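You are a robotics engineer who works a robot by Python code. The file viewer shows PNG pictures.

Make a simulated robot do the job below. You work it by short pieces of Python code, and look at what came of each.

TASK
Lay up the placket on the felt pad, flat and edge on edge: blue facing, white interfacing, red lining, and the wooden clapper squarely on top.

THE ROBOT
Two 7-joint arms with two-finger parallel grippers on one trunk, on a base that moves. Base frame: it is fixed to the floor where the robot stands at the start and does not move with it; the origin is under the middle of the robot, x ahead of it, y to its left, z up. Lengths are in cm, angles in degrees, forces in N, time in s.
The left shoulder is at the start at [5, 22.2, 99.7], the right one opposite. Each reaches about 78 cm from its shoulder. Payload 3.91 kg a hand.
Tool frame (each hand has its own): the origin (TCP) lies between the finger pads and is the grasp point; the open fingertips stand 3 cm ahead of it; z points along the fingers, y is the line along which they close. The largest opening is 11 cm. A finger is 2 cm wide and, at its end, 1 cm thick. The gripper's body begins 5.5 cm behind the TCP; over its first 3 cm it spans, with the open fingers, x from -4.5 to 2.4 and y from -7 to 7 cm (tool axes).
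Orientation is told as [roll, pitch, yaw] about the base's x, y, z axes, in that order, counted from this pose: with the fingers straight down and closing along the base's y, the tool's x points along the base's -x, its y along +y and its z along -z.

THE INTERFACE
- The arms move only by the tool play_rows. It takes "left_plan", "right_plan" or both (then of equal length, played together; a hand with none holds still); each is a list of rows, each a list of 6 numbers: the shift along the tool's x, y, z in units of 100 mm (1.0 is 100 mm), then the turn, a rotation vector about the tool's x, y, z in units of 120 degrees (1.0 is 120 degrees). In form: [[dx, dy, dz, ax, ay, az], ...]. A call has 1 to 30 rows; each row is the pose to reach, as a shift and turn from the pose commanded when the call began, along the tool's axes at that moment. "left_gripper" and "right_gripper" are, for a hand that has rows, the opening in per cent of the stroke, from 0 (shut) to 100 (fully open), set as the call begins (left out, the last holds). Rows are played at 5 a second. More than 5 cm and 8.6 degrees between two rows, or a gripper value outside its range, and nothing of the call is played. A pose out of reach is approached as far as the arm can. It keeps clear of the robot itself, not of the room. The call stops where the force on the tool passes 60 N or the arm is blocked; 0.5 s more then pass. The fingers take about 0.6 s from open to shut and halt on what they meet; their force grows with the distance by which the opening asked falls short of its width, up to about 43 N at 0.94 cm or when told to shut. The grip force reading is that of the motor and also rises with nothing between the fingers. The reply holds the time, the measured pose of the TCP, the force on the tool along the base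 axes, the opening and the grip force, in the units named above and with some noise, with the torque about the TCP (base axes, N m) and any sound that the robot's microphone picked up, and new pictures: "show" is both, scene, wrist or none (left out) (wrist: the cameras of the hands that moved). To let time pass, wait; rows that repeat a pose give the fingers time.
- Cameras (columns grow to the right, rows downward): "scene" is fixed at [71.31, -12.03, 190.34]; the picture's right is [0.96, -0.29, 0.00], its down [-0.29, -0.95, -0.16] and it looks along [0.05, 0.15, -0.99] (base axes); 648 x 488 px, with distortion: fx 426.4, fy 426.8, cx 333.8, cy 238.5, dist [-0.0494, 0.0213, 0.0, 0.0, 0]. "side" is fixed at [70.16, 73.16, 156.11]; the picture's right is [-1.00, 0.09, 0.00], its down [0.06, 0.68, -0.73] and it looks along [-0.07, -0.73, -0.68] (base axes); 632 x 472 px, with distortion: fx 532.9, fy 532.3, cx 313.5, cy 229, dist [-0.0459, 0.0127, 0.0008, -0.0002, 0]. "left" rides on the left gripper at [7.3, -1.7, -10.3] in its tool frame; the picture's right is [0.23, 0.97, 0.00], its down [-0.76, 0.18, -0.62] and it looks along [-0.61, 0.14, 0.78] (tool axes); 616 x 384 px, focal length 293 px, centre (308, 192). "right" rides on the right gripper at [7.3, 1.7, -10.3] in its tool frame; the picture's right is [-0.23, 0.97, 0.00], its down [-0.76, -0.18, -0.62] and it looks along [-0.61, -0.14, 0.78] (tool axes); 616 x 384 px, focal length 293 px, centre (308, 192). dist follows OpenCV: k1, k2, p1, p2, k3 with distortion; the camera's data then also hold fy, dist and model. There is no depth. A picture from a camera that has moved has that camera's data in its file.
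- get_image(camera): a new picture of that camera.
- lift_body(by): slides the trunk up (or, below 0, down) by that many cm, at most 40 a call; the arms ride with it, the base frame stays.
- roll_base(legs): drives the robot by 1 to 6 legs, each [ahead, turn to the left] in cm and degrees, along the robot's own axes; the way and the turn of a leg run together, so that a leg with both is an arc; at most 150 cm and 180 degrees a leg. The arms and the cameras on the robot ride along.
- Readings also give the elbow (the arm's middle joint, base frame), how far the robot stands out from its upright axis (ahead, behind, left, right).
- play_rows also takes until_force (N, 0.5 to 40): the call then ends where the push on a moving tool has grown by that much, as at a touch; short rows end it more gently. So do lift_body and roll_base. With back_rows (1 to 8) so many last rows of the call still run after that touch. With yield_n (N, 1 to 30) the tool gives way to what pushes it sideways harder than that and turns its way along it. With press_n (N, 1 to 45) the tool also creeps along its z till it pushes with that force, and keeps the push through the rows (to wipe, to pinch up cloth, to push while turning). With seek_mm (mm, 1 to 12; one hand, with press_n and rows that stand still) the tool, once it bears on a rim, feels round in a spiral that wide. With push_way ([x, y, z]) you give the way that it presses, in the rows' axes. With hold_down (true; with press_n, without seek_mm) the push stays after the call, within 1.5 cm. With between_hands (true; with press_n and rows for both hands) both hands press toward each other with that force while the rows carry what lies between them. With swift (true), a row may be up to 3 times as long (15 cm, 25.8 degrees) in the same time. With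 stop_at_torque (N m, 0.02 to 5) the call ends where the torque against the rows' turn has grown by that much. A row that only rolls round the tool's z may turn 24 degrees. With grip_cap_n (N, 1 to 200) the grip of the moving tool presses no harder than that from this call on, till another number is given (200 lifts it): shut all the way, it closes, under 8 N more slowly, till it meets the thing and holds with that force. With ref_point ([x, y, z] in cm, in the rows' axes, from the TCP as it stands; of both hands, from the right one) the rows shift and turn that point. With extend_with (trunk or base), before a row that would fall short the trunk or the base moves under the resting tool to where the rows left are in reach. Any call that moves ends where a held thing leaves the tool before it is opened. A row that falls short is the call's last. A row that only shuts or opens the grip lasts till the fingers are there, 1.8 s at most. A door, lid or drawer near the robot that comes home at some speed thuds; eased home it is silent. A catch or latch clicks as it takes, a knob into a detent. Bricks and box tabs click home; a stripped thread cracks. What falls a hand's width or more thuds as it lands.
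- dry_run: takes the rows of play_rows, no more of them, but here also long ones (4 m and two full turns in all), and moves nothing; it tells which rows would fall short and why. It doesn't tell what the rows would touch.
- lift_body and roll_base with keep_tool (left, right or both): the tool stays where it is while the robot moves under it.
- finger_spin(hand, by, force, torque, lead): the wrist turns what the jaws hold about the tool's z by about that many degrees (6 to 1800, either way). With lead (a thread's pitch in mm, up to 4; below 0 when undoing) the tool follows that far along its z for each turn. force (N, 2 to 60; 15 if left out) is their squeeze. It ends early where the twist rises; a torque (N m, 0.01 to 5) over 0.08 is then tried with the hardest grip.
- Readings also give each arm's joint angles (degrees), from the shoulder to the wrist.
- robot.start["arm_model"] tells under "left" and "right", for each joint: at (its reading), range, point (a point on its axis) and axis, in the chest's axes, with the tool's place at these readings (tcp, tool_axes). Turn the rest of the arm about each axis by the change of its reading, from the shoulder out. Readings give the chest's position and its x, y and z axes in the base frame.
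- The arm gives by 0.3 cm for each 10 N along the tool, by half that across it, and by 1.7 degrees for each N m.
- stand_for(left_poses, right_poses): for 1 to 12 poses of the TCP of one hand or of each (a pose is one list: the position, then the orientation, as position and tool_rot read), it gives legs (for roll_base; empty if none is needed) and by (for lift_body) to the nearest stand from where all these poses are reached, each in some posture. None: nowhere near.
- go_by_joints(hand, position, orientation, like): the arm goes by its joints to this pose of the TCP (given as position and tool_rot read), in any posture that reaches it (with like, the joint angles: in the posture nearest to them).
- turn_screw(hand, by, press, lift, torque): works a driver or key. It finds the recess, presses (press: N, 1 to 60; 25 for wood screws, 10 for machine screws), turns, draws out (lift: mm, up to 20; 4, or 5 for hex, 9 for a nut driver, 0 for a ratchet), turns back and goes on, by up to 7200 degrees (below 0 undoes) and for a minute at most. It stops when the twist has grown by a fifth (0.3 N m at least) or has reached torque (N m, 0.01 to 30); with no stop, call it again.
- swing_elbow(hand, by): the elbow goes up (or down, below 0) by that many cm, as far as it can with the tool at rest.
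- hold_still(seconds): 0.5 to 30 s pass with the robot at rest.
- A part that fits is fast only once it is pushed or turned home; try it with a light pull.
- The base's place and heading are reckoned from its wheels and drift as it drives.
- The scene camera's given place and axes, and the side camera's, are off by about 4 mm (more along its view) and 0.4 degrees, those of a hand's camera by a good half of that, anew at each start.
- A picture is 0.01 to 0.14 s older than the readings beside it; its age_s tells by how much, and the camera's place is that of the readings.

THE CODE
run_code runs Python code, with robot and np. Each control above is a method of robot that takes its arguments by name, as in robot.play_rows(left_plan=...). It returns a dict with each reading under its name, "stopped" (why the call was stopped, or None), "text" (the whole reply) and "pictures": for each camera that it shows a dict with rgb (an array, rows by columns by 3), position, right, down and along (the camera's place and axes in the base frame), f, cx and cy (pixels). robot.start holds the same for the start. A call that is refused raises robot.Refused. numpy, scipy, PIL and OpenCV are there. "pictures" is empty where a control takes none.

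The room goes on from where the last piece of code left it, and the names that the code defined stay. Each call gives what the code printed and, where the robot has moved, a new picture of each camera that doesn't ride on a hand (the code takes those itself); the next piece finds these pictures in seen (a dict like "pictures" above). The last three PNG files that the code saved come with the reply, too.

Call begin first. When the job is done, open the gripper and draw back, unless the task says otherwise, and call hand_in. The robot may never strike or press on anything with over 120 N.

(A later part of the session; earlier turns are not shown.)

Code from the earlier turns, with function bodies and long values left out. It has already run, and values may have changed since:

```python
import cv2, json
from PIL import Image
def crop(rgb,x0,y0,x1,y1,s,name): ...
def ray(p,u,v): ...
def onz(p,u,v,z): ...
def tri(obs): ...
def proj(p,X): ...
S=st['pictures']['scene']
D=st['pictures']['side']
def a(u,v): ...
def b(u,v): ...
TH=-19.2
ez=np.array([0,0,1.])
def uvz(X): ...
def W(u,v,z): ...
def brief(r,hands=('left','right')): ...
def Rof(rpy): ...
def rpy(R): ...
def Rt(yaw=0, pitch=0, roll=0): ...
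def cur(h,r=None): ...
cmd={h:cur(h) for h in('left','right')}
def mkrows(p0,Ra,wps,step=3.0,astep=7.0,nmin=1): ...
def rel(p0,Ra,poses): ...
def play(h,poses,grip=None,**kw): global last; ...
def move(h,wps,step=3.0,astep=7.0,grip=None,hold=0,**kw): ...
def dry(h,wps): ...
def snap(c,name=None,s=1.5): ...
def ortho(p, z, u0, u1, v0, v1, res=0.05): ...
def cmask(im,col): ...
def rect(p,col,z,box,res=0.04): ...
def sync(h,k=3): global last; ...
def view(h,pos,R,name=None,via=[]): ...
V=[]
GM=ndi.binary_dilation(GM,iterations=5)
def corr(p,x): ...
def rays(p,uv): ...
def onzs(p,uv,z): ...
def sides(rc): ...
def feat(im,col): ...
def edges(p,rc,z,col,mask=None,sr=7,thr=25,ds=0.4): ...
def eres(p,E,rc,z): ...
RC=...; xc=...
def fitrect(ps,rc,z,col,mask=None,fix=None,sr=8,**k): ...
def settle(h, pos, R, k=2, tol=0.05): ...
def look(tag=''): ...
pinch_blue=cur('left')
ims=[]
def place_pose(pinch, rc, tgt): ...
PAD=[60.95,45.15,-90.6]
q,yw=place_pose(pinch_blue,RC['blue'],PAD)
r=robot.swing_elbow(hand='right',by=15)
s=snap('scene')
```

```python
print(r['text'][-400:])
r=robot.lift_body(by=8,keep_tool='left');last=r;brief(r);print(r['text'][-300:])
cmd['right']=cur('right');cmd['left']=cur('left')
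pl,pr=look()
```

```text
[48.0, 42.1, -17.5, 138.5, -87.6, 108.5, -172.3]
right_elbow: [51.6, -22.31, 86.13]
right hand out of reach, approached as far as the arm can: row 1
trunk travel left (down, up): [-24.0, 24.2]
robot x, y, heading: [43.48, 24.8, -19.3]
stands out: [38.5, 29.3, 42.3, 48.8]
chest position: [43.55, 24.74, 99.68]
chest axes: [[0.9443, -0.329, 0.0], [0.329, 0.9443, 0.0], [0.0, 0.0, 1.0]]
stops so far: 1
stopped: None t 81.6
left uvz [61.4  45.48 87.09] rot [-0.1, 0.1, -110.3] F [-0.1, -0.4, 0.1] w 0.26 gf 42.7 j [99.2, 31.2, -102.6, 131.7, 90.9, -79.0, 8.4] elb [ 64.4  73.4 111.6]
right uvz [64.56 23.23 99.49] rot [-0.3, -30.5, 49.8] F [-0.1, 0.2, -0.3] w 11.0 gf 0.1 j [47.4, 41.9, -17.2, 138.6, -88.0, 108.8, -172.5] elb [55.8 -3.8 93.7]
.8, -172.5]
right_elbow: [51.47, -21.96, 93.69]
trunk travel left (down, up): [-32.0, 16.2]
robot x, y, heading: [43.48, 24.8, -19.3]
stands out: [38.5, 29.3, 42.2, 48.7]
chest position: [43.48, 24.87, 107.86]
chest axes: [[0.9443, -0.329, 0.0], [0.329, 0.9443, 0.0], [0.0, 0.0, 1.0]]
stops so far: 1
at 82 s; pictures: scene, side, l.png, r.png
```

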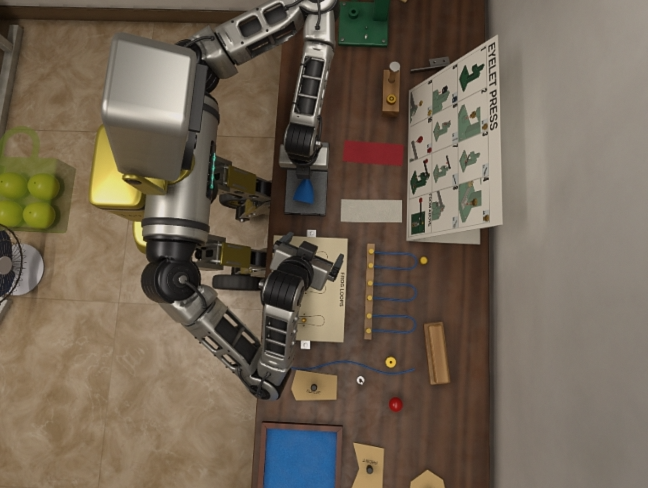

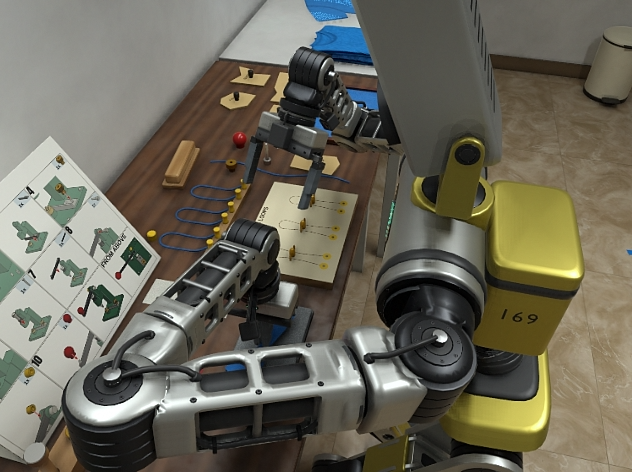

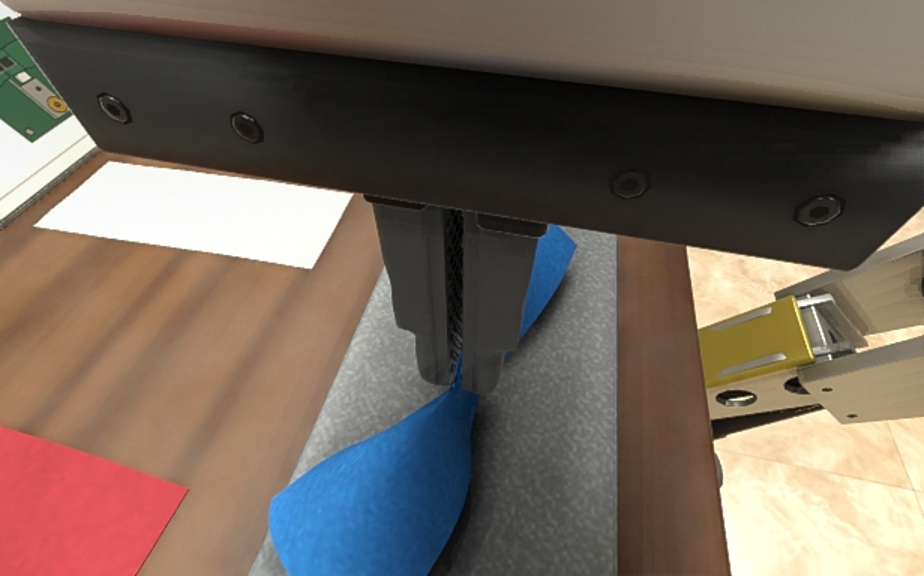

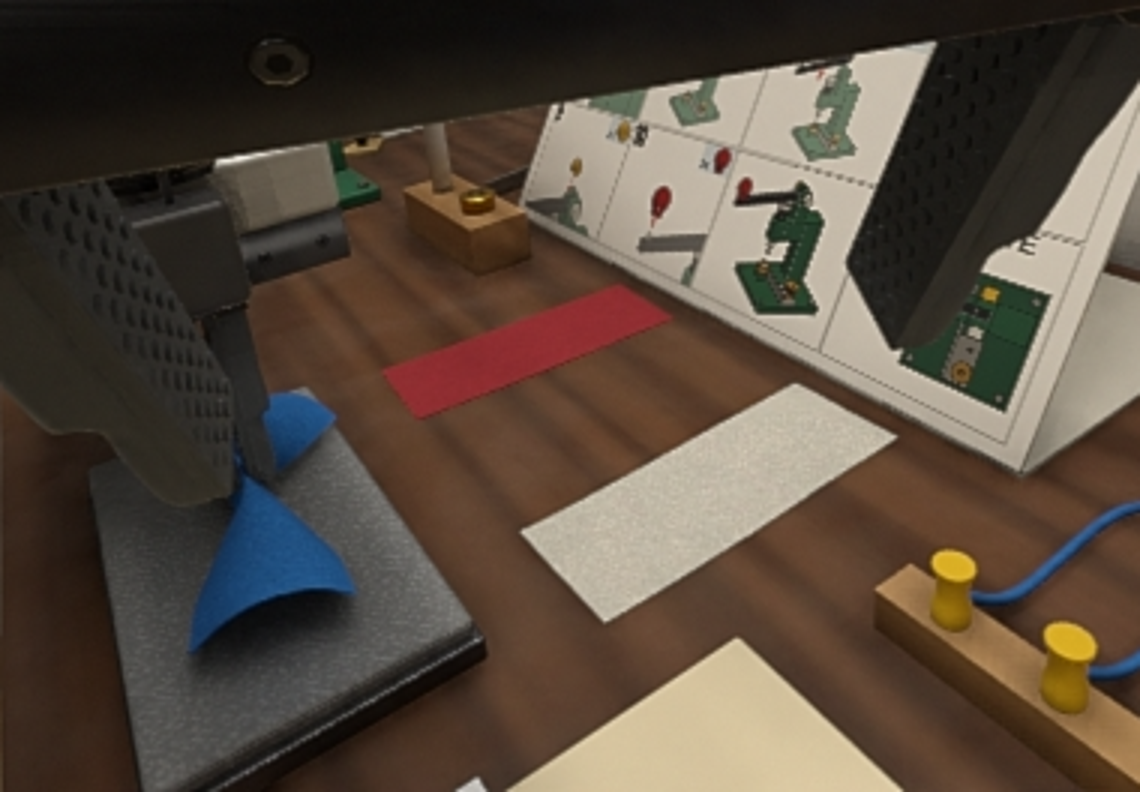

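```python
def fr(x,y): return (615-(120+(x+.5)/3-.5),383-(120+(y+.5)/3-.5))
def fl(x,y): return (615-((x+.5)/1.5-.5),383-((y+.5)/1.5-.5))
plc=corr(pl,xc)
A_,e=tri([(pr,*fr(190,652)),(plc,*fl(577,245))]);print(uvz(A_),e)
B_,e=tri([(pr,*fr(335,417)),(plc,*fl(272,497))]);print(uvz(B_),e)
print(uvz(onz(pr,*fr(355,595),A_[2])))
print([fitrect([pr],RC[c],80.2,c) for c in('red','white')])
crop(seen['scene']['rgb'],270,130,350,230,8,'a.png')
```

```text
[57.85813631 38.1281855  83.10220311] [0.03212009019092011, 0.0321200901909094]
[66.58849767 50.26961451 81.68556781] [0.223874512897941, 0.22387451289791532]
[62.91236826 37.02331495 83.10220311]
[(array([78.08, 51.89, -2.65, 15.79,  5.89]), 0.013, [13, 13, 37, 37]), (array([78.01, 36.34,  1.34, 15.85,  5.94]), 0.018, [13, 13, 38, 38])]
at 82 s; pictures: a.png
```

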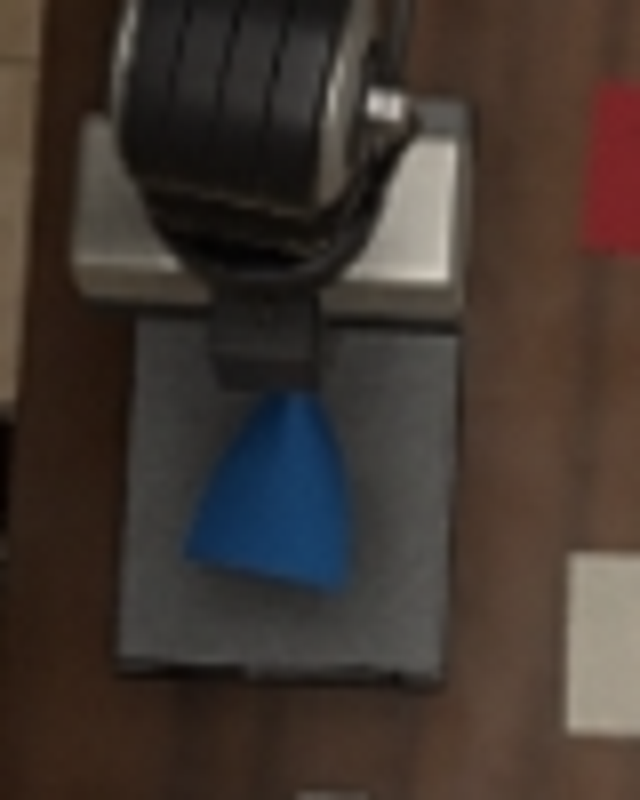

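```python
r=move('left',[(W(61.0,45.5,87.6),Rt(-91)),(W(60.7,45.5,87.6),Rt(-79))],step=0.5,astep=2,hold=3);brief(r,['left'])
r=move('left',[(W(60.7,45.5,86.3),Rt(-79))],step=0.2,hold=3);brief(r,['left'])
pl,pr=look()
```

```text
stopped: None t 83.9
left uvz [60.58 45.37 87.57] rot [-0.1, 0.1, -98.2] F [-0.5, 0.0, 0.6] w 0.26 gf 43.3 j [99.6, 30.9, -101.7, 133.1, 91.6, -79.5, 22.2] elb [ 64.1  73.5 112. ]
stopped: None t 86.0
left uvz [60.55 45.46 86.33] rot [-0.1, 0.1, -98.3] F [0.4, -0.4, 0.2] w 0.26 gf 42.5 j [98.0, 30.6, -103.3, 133.0, 89.0, -78.6, 22.7] elb [ 64.4  73.3 111.2]
at 86 s; pictures: scene, side, l.png, r.png
```

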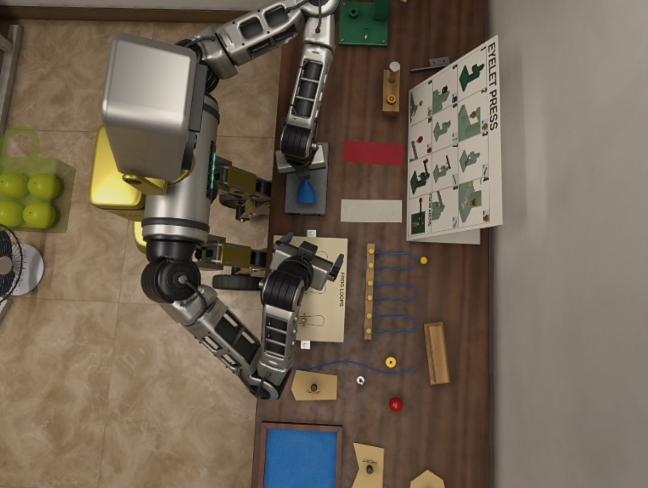

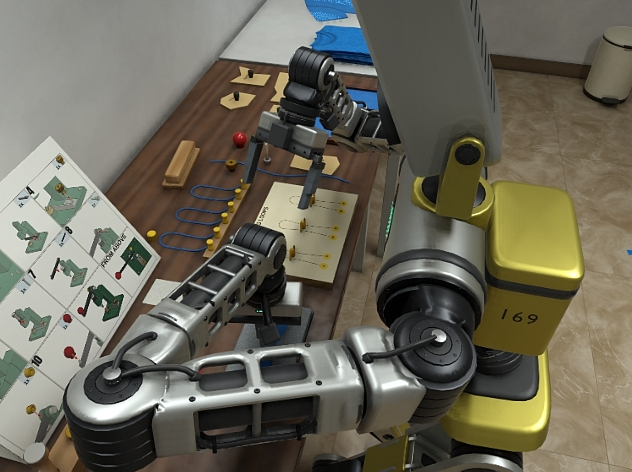

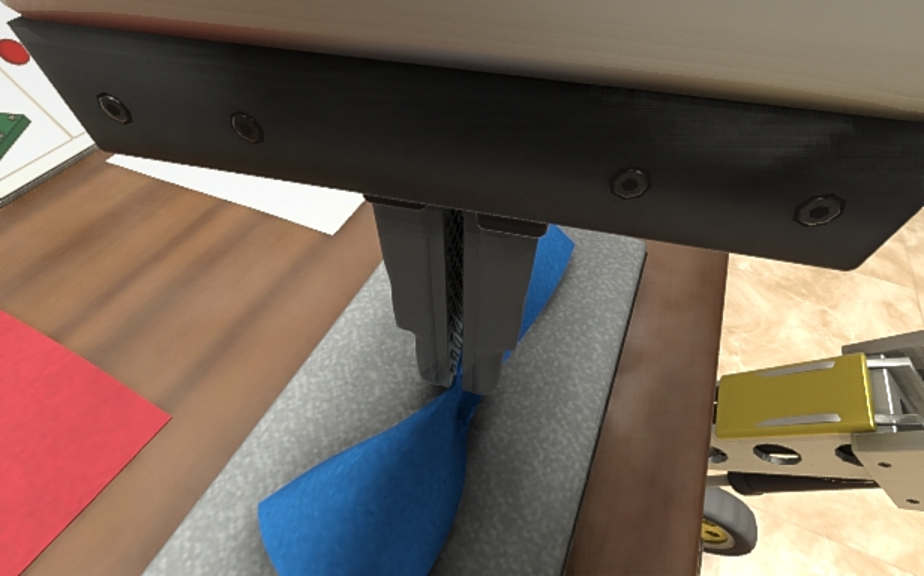

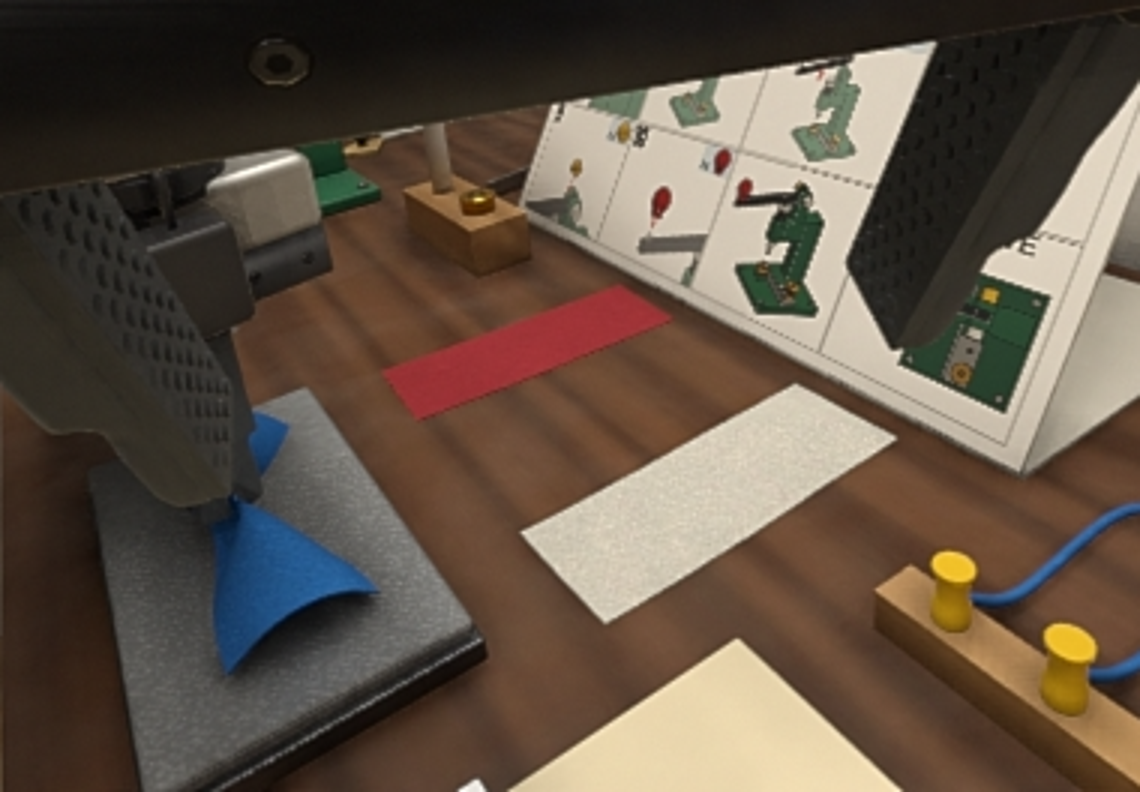

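```python
r=play('left',[cmd['left']]*8,grip=35);brief(r,['left'])
pl,pr=look()
```

```text
stopped: None t 88.0
left uvz [60.55 45.46 86.34] rot [-0.1, 0.1, -98.3] F [-0.8, 0.1, 0.1] w 3.84 gf 0.0 j [98.0, 30.6, -103.3, 133.0, 89.0, -78.6, 22.7] elb [ 64.4  73.3 111.2]
at 88 s; pictures: scene, side, l.png, r.png
```

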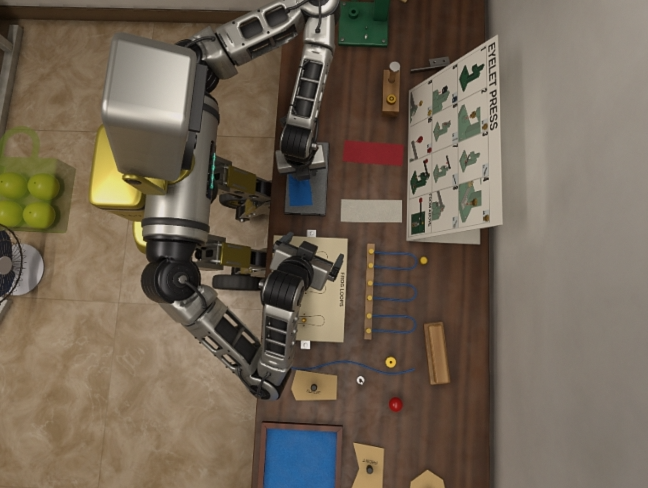

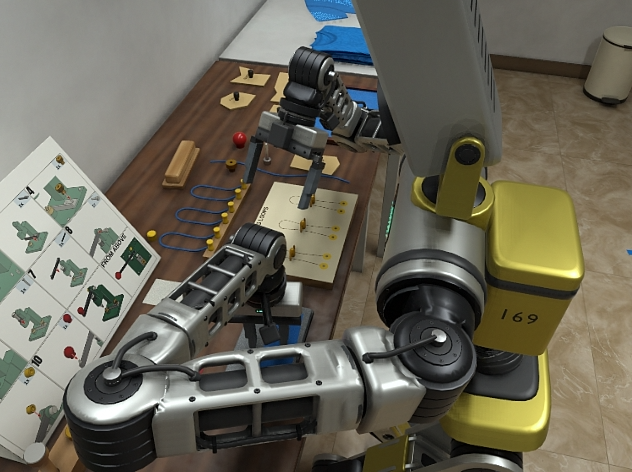

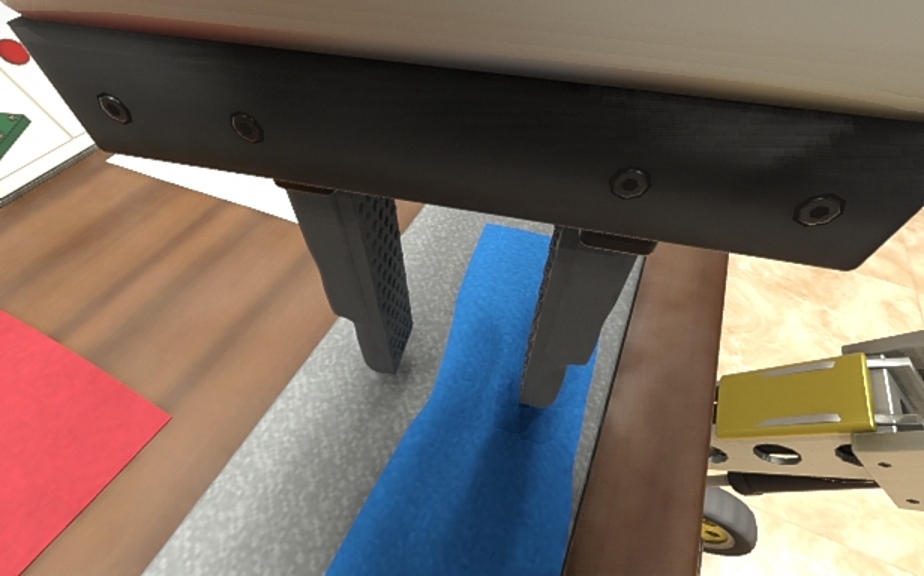

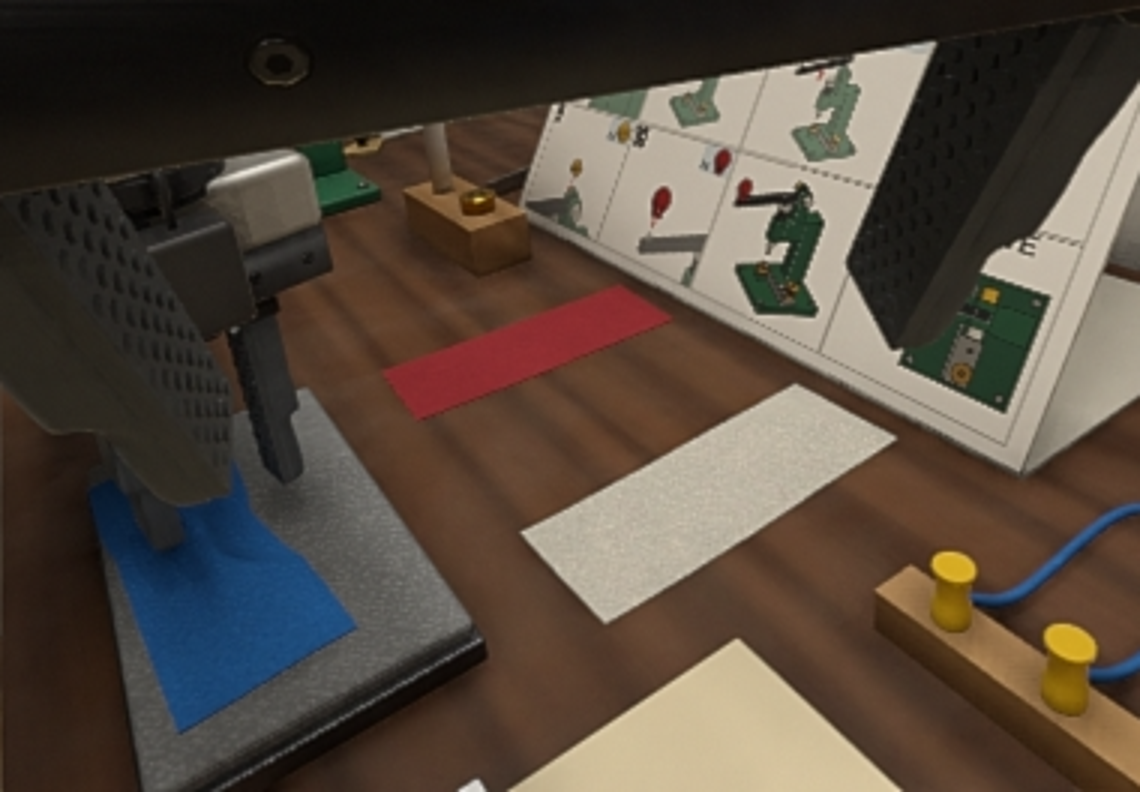

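```python
p,R=cmd['left']
r=move('left',(p+1.5*ez,R),step=0.3,hold=3);brief(r,['left'])
pl,pr=look()
crop(pl['rgb'][::-1,::-1],250,180,450,340,5,'a.png')
```

```text
stopped: None t 89.7
left uvz [60.61 45.39 87.96] rot [-0.1, 0.1, -98.3] F [-0.2, 0.1, -0.1] w 3.84 gf 0.1 j [99.7, 30.9, -101.1, 133.0, 92.1, -79.9, 22.0] elb [ 64.   73.6 112.1]
at 90 s; pictures: scene, side, l.png, r.png, a.png
```

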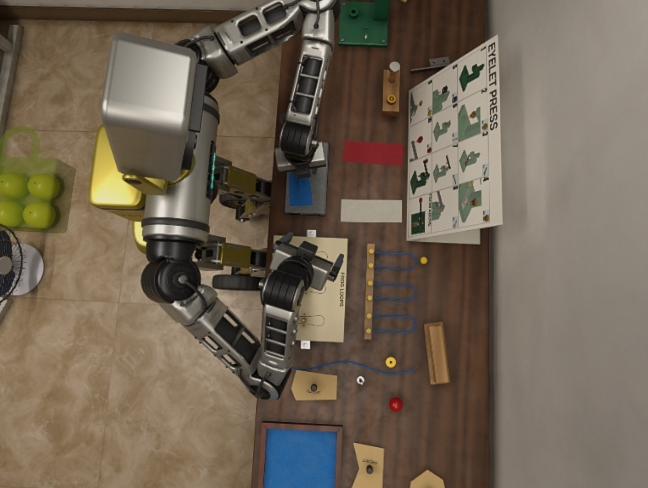

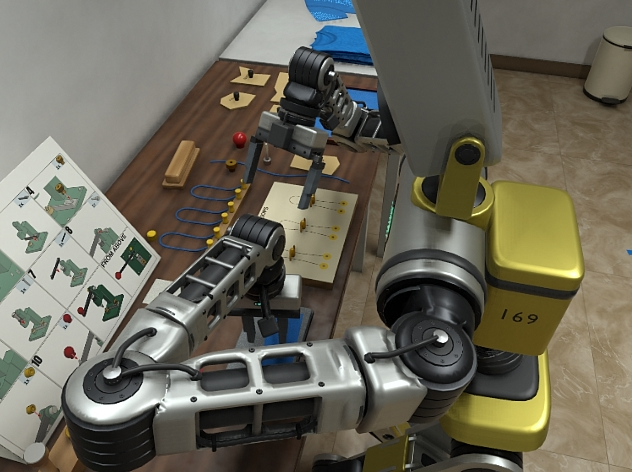

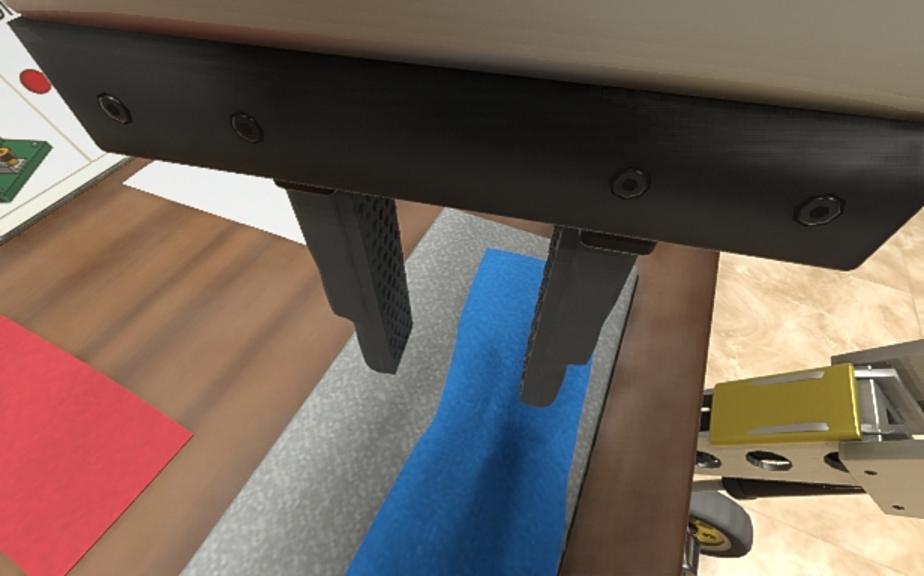

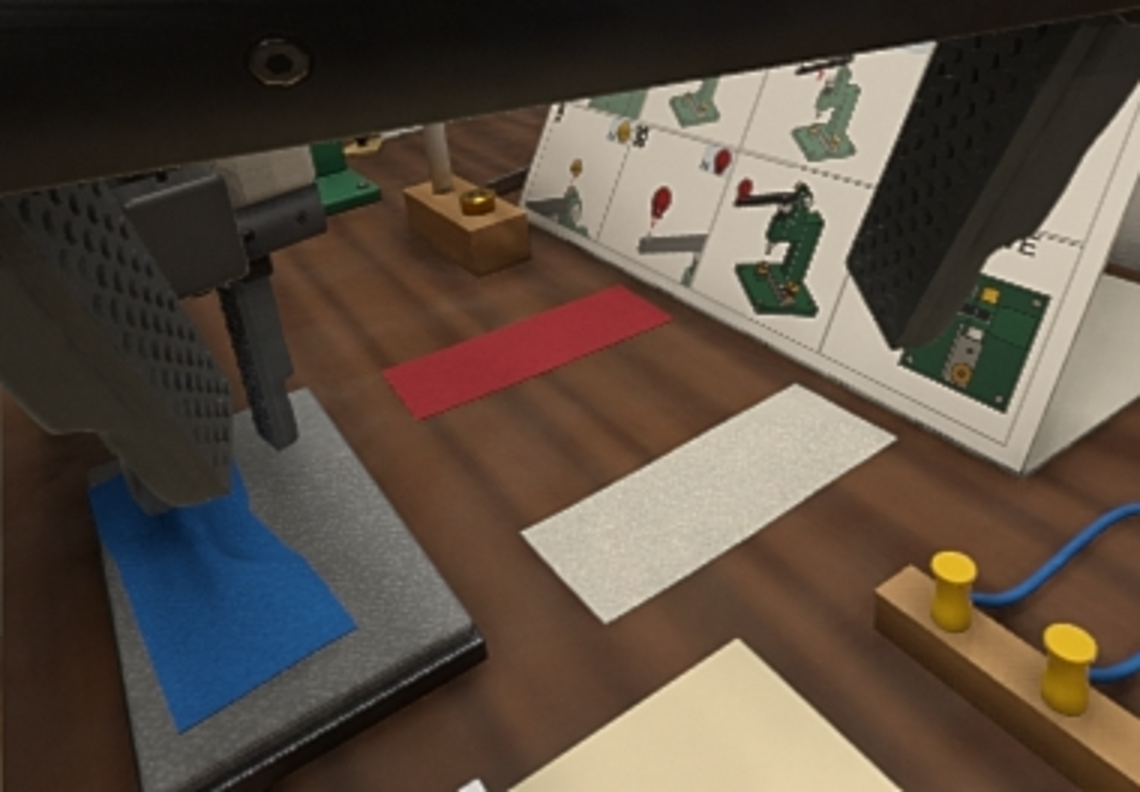

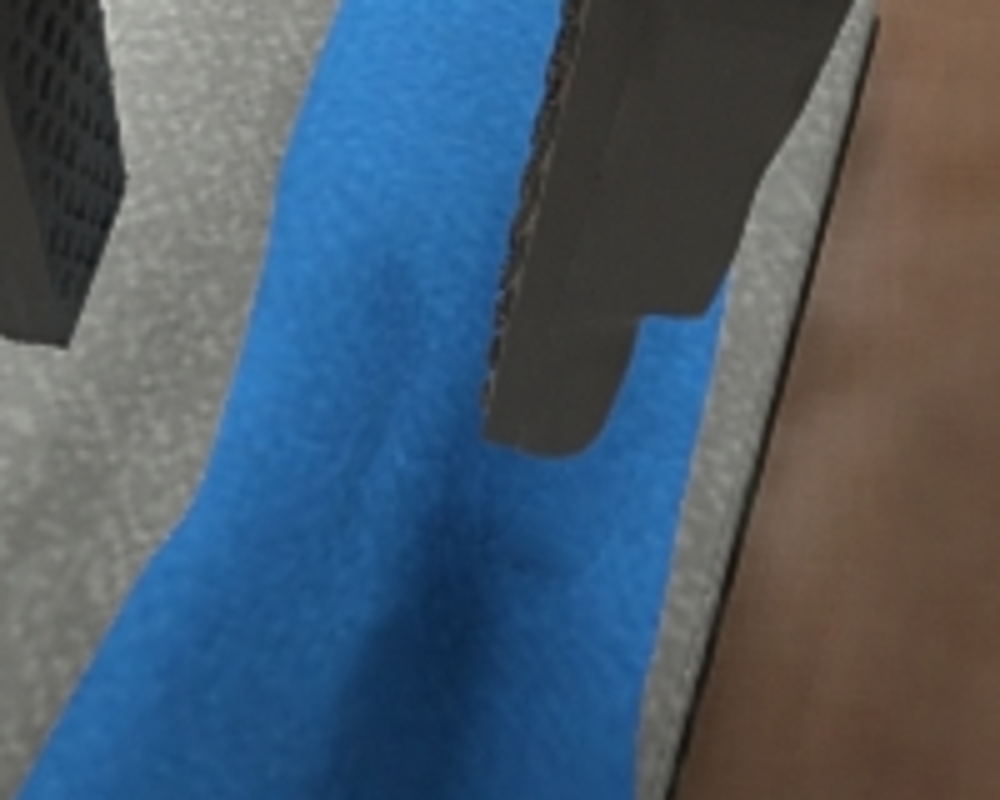

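```python
def grid(p,z,box=(53,69,33,57),res=0.03,cal=True):
    im,us,vs=ortho(corr(p,xc) if cal else p,z,*box,res);im=im.copy()
    for u in range(int(box[0])+1,int(box[1])): 
        y=int((box[1]-u)/res);cv2.line(im,(0,y),(6,y),(255,255,0),1);cv2.putText(im,str(u),(8,y+4),0,0.35,(255,255,0))
    for v in range(int(box[2])+1,int(box[3])):
        x=int((box[3]-v)/res);cv2.line(im,(x,0),(x,6),(255,255,0),1);cv2.putText(im,str(v),(x-6,18),0,0.35,(255,255,0))
    return im
r=move('left',(W(60.6,45.4,91),Rt(-80)),grip=100)
A1=view('left',W(60,50,92),Rt(-90),'a.png')
A2=view('left',W(59,45,92),Rt(0,12),'b.png')
Image.fromarray(np.vstack([grid(A1,81.7),grid(A2,81.7)])).save('c.png');brief(last)
```

```text
stopped: None t 95.5
left uvz [58.72 44.96 92.11] rot [-0.1, 12.1, -19.2] F [-0.1, -0.4, 0.3] w 11.0 gf 0.0 j [108.9, 30.6, -101.5, 128.3, 114.1, -77.9, 92.5] elb [ 63.3  73.8 116. ]
right uvz [64.56 23.28 99.54] rot [-0.3, -30.5, 49.8] F [0.0, -0.5, 1.2] w 11.0 gf 0.1 j [48.1, 41.7, -17.3, 138.4, -87.6, 109.1, -172.1] elb [56.  -3.6 94. ]
at 96 s; pictures: scene, side, a.png, b.png, c.png
```

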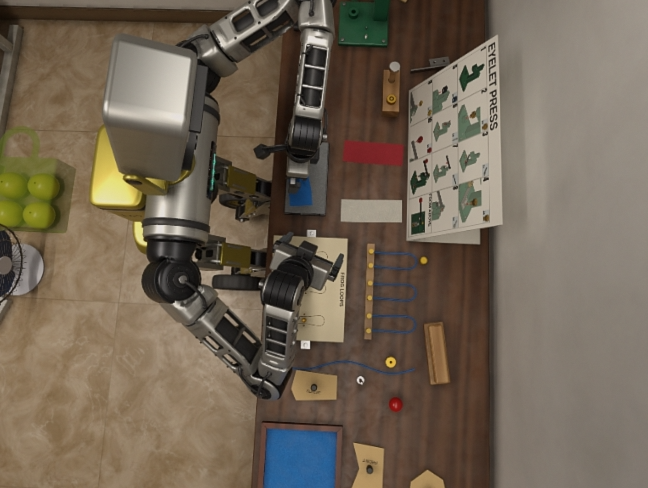

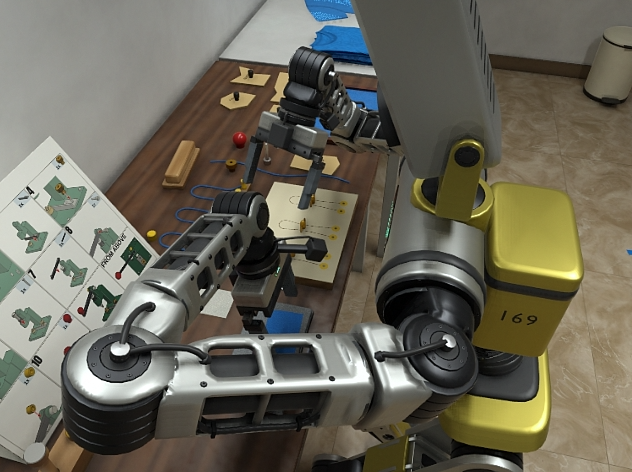

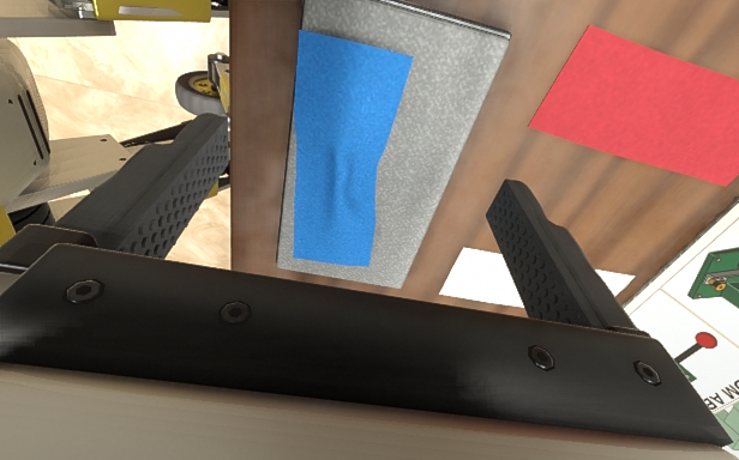

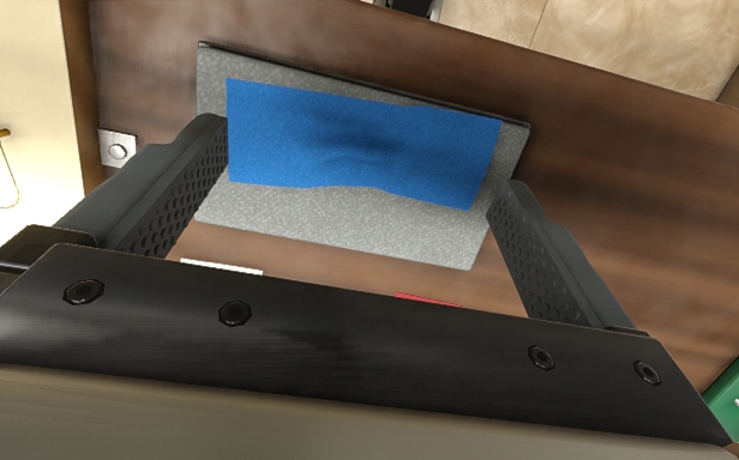

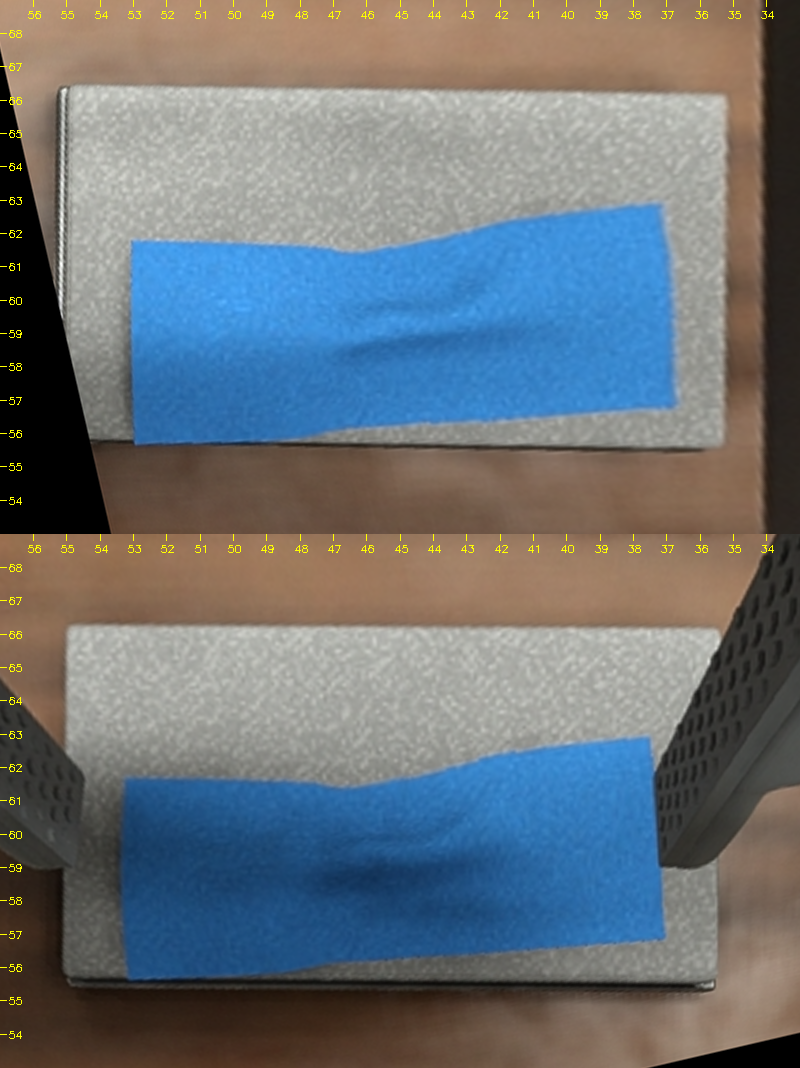

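```python
def touch(h,zmin,f=2.0,step=0.1):
    p,R=cmd[h];q=np.array([p[0],p[1],zmin])
    r=move(h,(q,R),step=step,until_force=f)
    m=cur(h)[0]
    cmd[h]=(np.array([p[0],p[1],m[2] if r['stopped'] else zmin]),R)
    print('touch' if r['stopped'] else 'NO touch',uvz(m).round(2),r[h+'_ft_force'])
    return r
def dz(h,d,k=4,**kw):
    p,R=cmd[h];return play(h,[(p+d*ez,R)]*k,**kw)
r=move('left',[(W(58.9,45.2,90),Rt(-87)),(W(58.9,45.2,86.5),Rt(-87))],grip=28,hold=3);brief(r,['left'])
touch('left',84.2)
r=dz('left',-0.1);brief(r,['left'])
pl,pr=look()
```

```text
stopped: None t 99.2
left uvz [58.78 45.33 86.57] rot [-0.1, 0.0, -106.2] F [-0.3, 0.2, 0.8] w 3.1 gf 0.2 j [99.3, 29.5, -103.3, 136.3, 89.4, -78.1, 18.9] elb [ 64.3  73.2 111.6]
touch [58.78 45.21 84.94] [-0.7, 0.0, 0.9]
stopped: None t 104.1
left uvz [58.78 45.15 84.92] rot [-0.1, 0.1, -106.2] F [0.6, 0.7, 3.0] w 3.1 gf 0.1 j [97.1, 28.7, -105.3, 135.5, 85.9, -77.3, 19.4] elb [ 64.6  72.3 110.3]
at 104 s; pictures: scene, side, l.png, r.png
```

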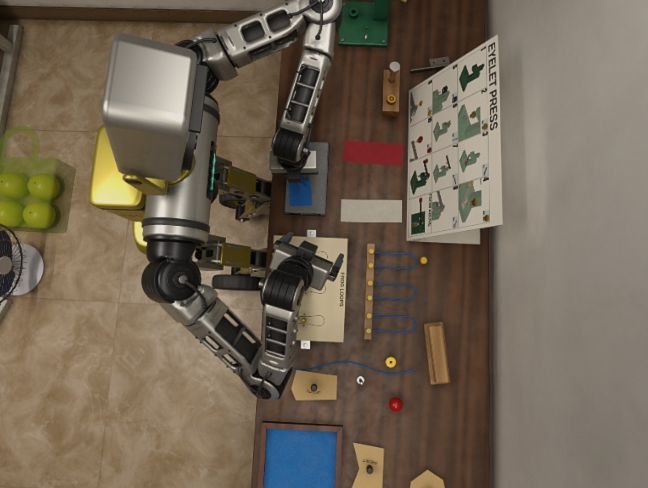

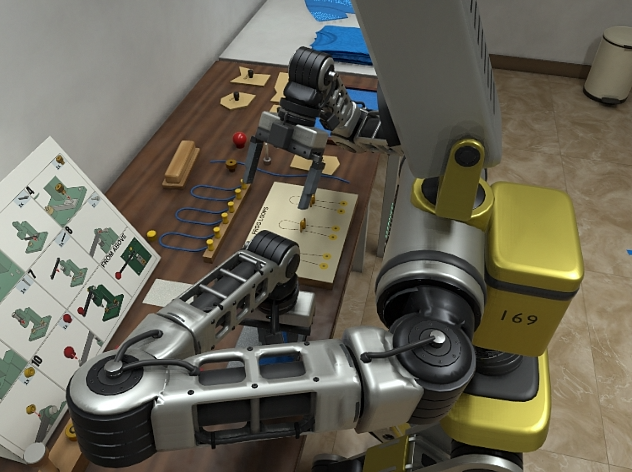

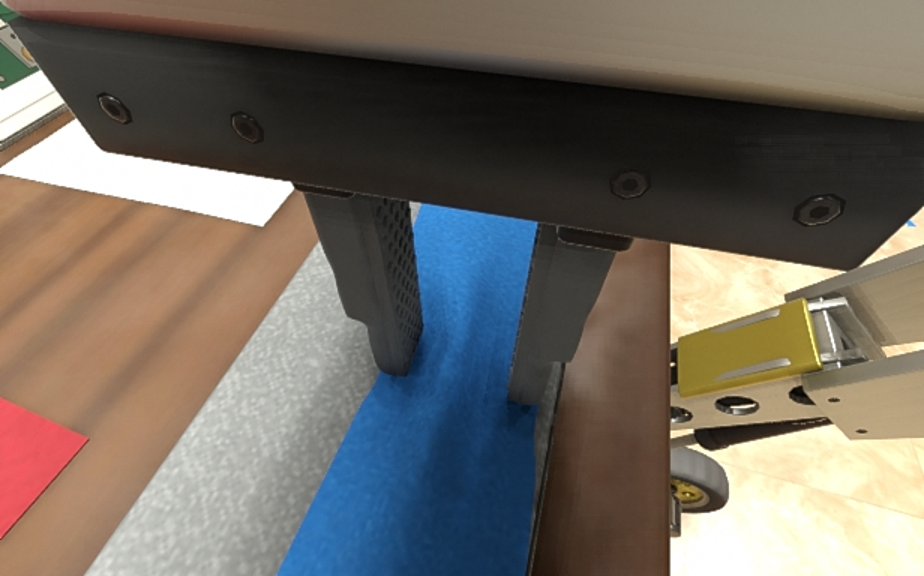

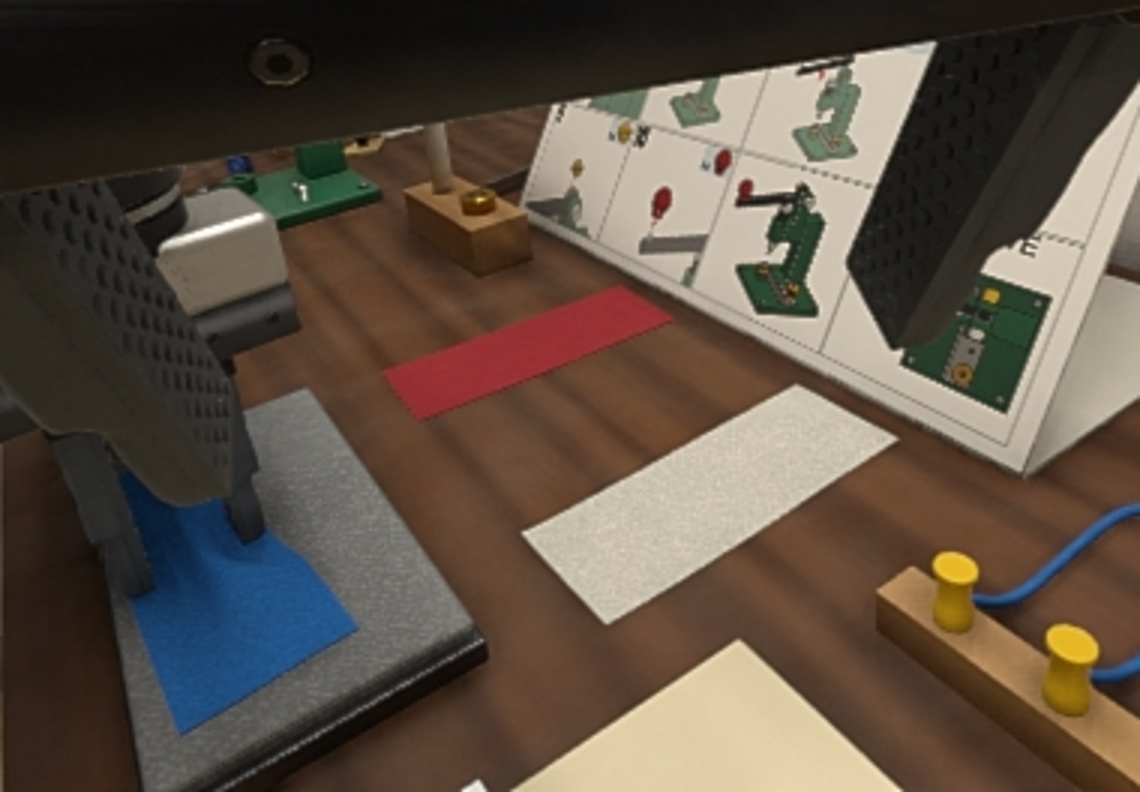

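```python
r=dz('left',0,k=3,grip=32);brief(r,['left'])
r=dz('left',0,k=3,grip=36);brief(r,['left'])
pl,pr=look()
r=move('left',(cmd['left'][0]+2*ez,cmd['left'][1]),step=0.4)
r=move('left',(W(60,48,91),Rt(-90)),grip=100)
A1=view('left',W(60,50,92),Rt(-90))
Image.fromarray(grid(A1,81.85)).save('c.png')
```

```text
stopped: None t 105.1
left uvz [58.93 45.09 84.91] rot [-0.1, 0.1, -106.2] F [-0.3, 0.1, 3.0] w 3.45 gf 0.1 j [97.1, 28.7, -105.3, 135.5, 85.9, -77.3, 19.4] elb [ 64.6  72.3 110.3]
stopped: None t 106.1
left uvz [58.93 45.08 84.91] rot [0.0, 0.1, -106.2] F [1.1, 1.4, 2.5] w 3.98 gf 0.1 j [97.1, 28.7, -105.3, 135.5, 85.9, -77.3, 19.4] elb [ 64.6  72.3 110.3]
at 109 s; pictures: scene, side, l.png, r.png, c.png
```

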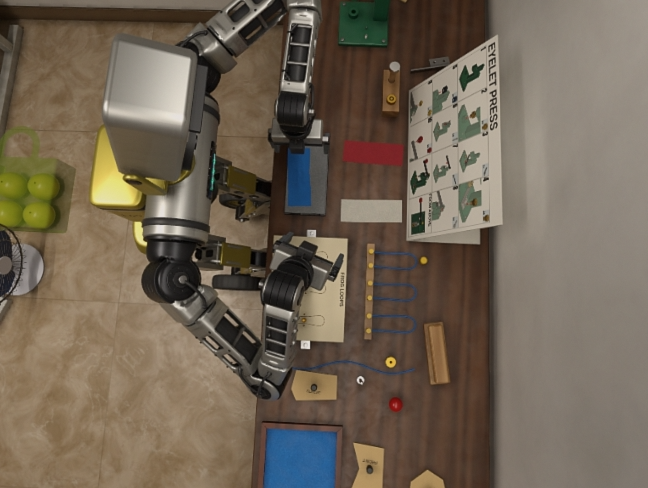

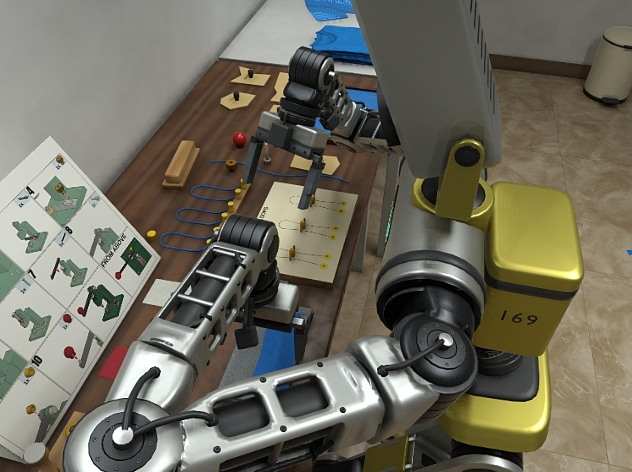

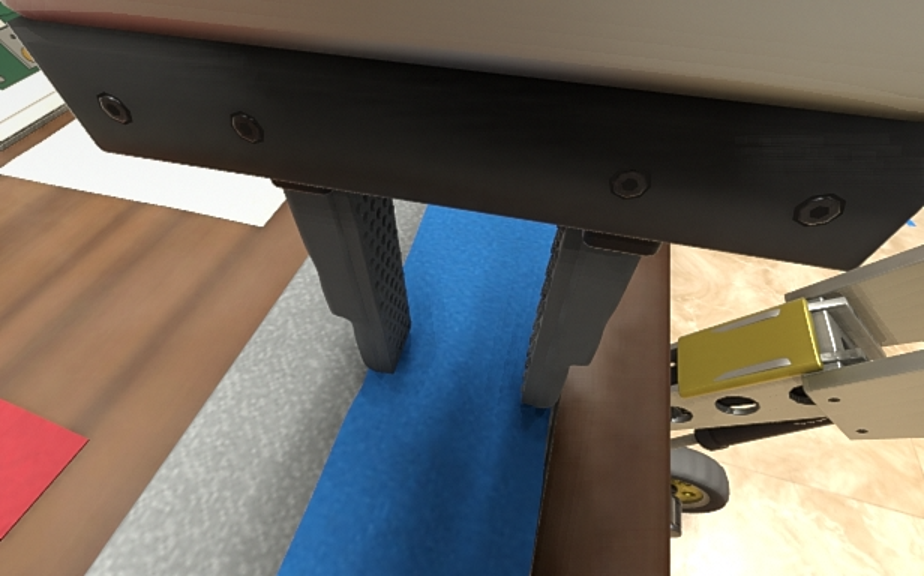

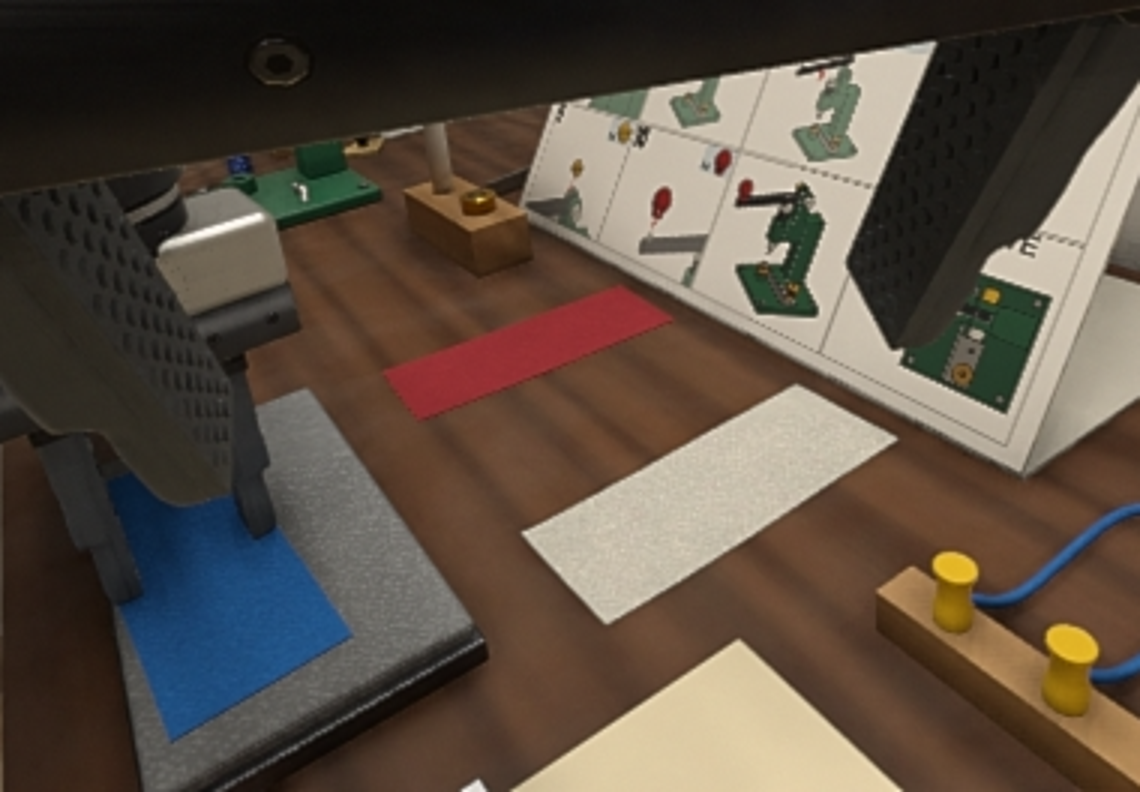

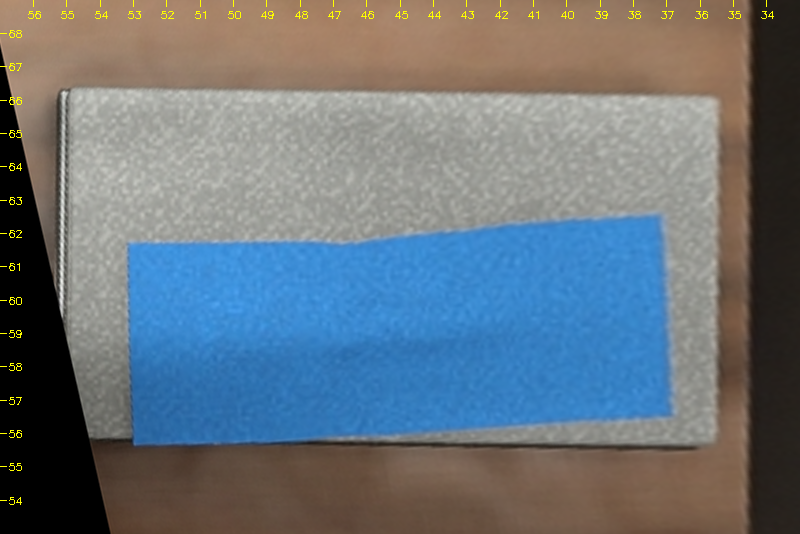

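```python
ZB=81.9
rb=fitrect([corr(A1,xc)],[59.1,45.1,-87,16.1,6],ZB,'blue',GM);print(rb)
rp=fitrect([corr(A1,xc)],[60.95,45.15,-90.6,19.6,10.6],81.75,'gray',GM,sr=4);print(rp)
rc=rb[0]
r=move('left',[(W(rc[0],rc[1],89),Rt(rc[2])),(W(rc[0],rc[1],85.8),Rt(rc[2]))],grip=32,step=1.5,hold=3);brief(r,['left'])
touch('left',84.4)
r=dz('left',-0.15);brief(r,['left'])
pinch=cur('left')
r=dz('left',0,k=10,grip=0,grip_cap_n=10);brief(r,['left'])
pl,pr=look()
```

```text
(array([ 59.02,  45.09, -86.51,  16.12,   5.99]), 0.029, [13, 13, 38, 38])
(array([ 61.01,  45.35, -90.56,  19.7 ,  10.54]), 0.014, [0, 6, 47, 46])
stopped: None t 111.5
left uvz [58.84 45.2  85.97] rot [0.1, -0.1, -105.8] F [-1.0, -0.4, 0.1] w 3.5 gf 0.1 j [98.7, 29.3, -103.7, 136.1, 88.4, -77.9, 19.5] elb [ 64.8  73.1 111.1]
touch [58.91 45.09 84.91] [0.0, 0.3, 0.3]
stopped: None t 115.3
left uvz [58.91 45.12 84.9 ] rot [0.1, -0.5, -105.8] F [-0.1, -1.1, 5.0] w 3.49 gf 0.2 j [97.2, 29.0, -104.9, 135.5, 86.1, -77.2, 19.6] elb [ 65.1  72.8 110.2]
stopped: None t 119.7
left uvz [58.87 45.12 84.9 ] rot [0.3, -0.2, -105.8] F [-0.2, -1.0, 5.6] w 0.27 gf 9.3 j [97.2, 28.9, -104.9, 135.6, 86.0, -77.4, 19.8] elb [ 64.7  72.9 110.6]
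at 120 s; pictures: scene, side, l.png, r.png
```

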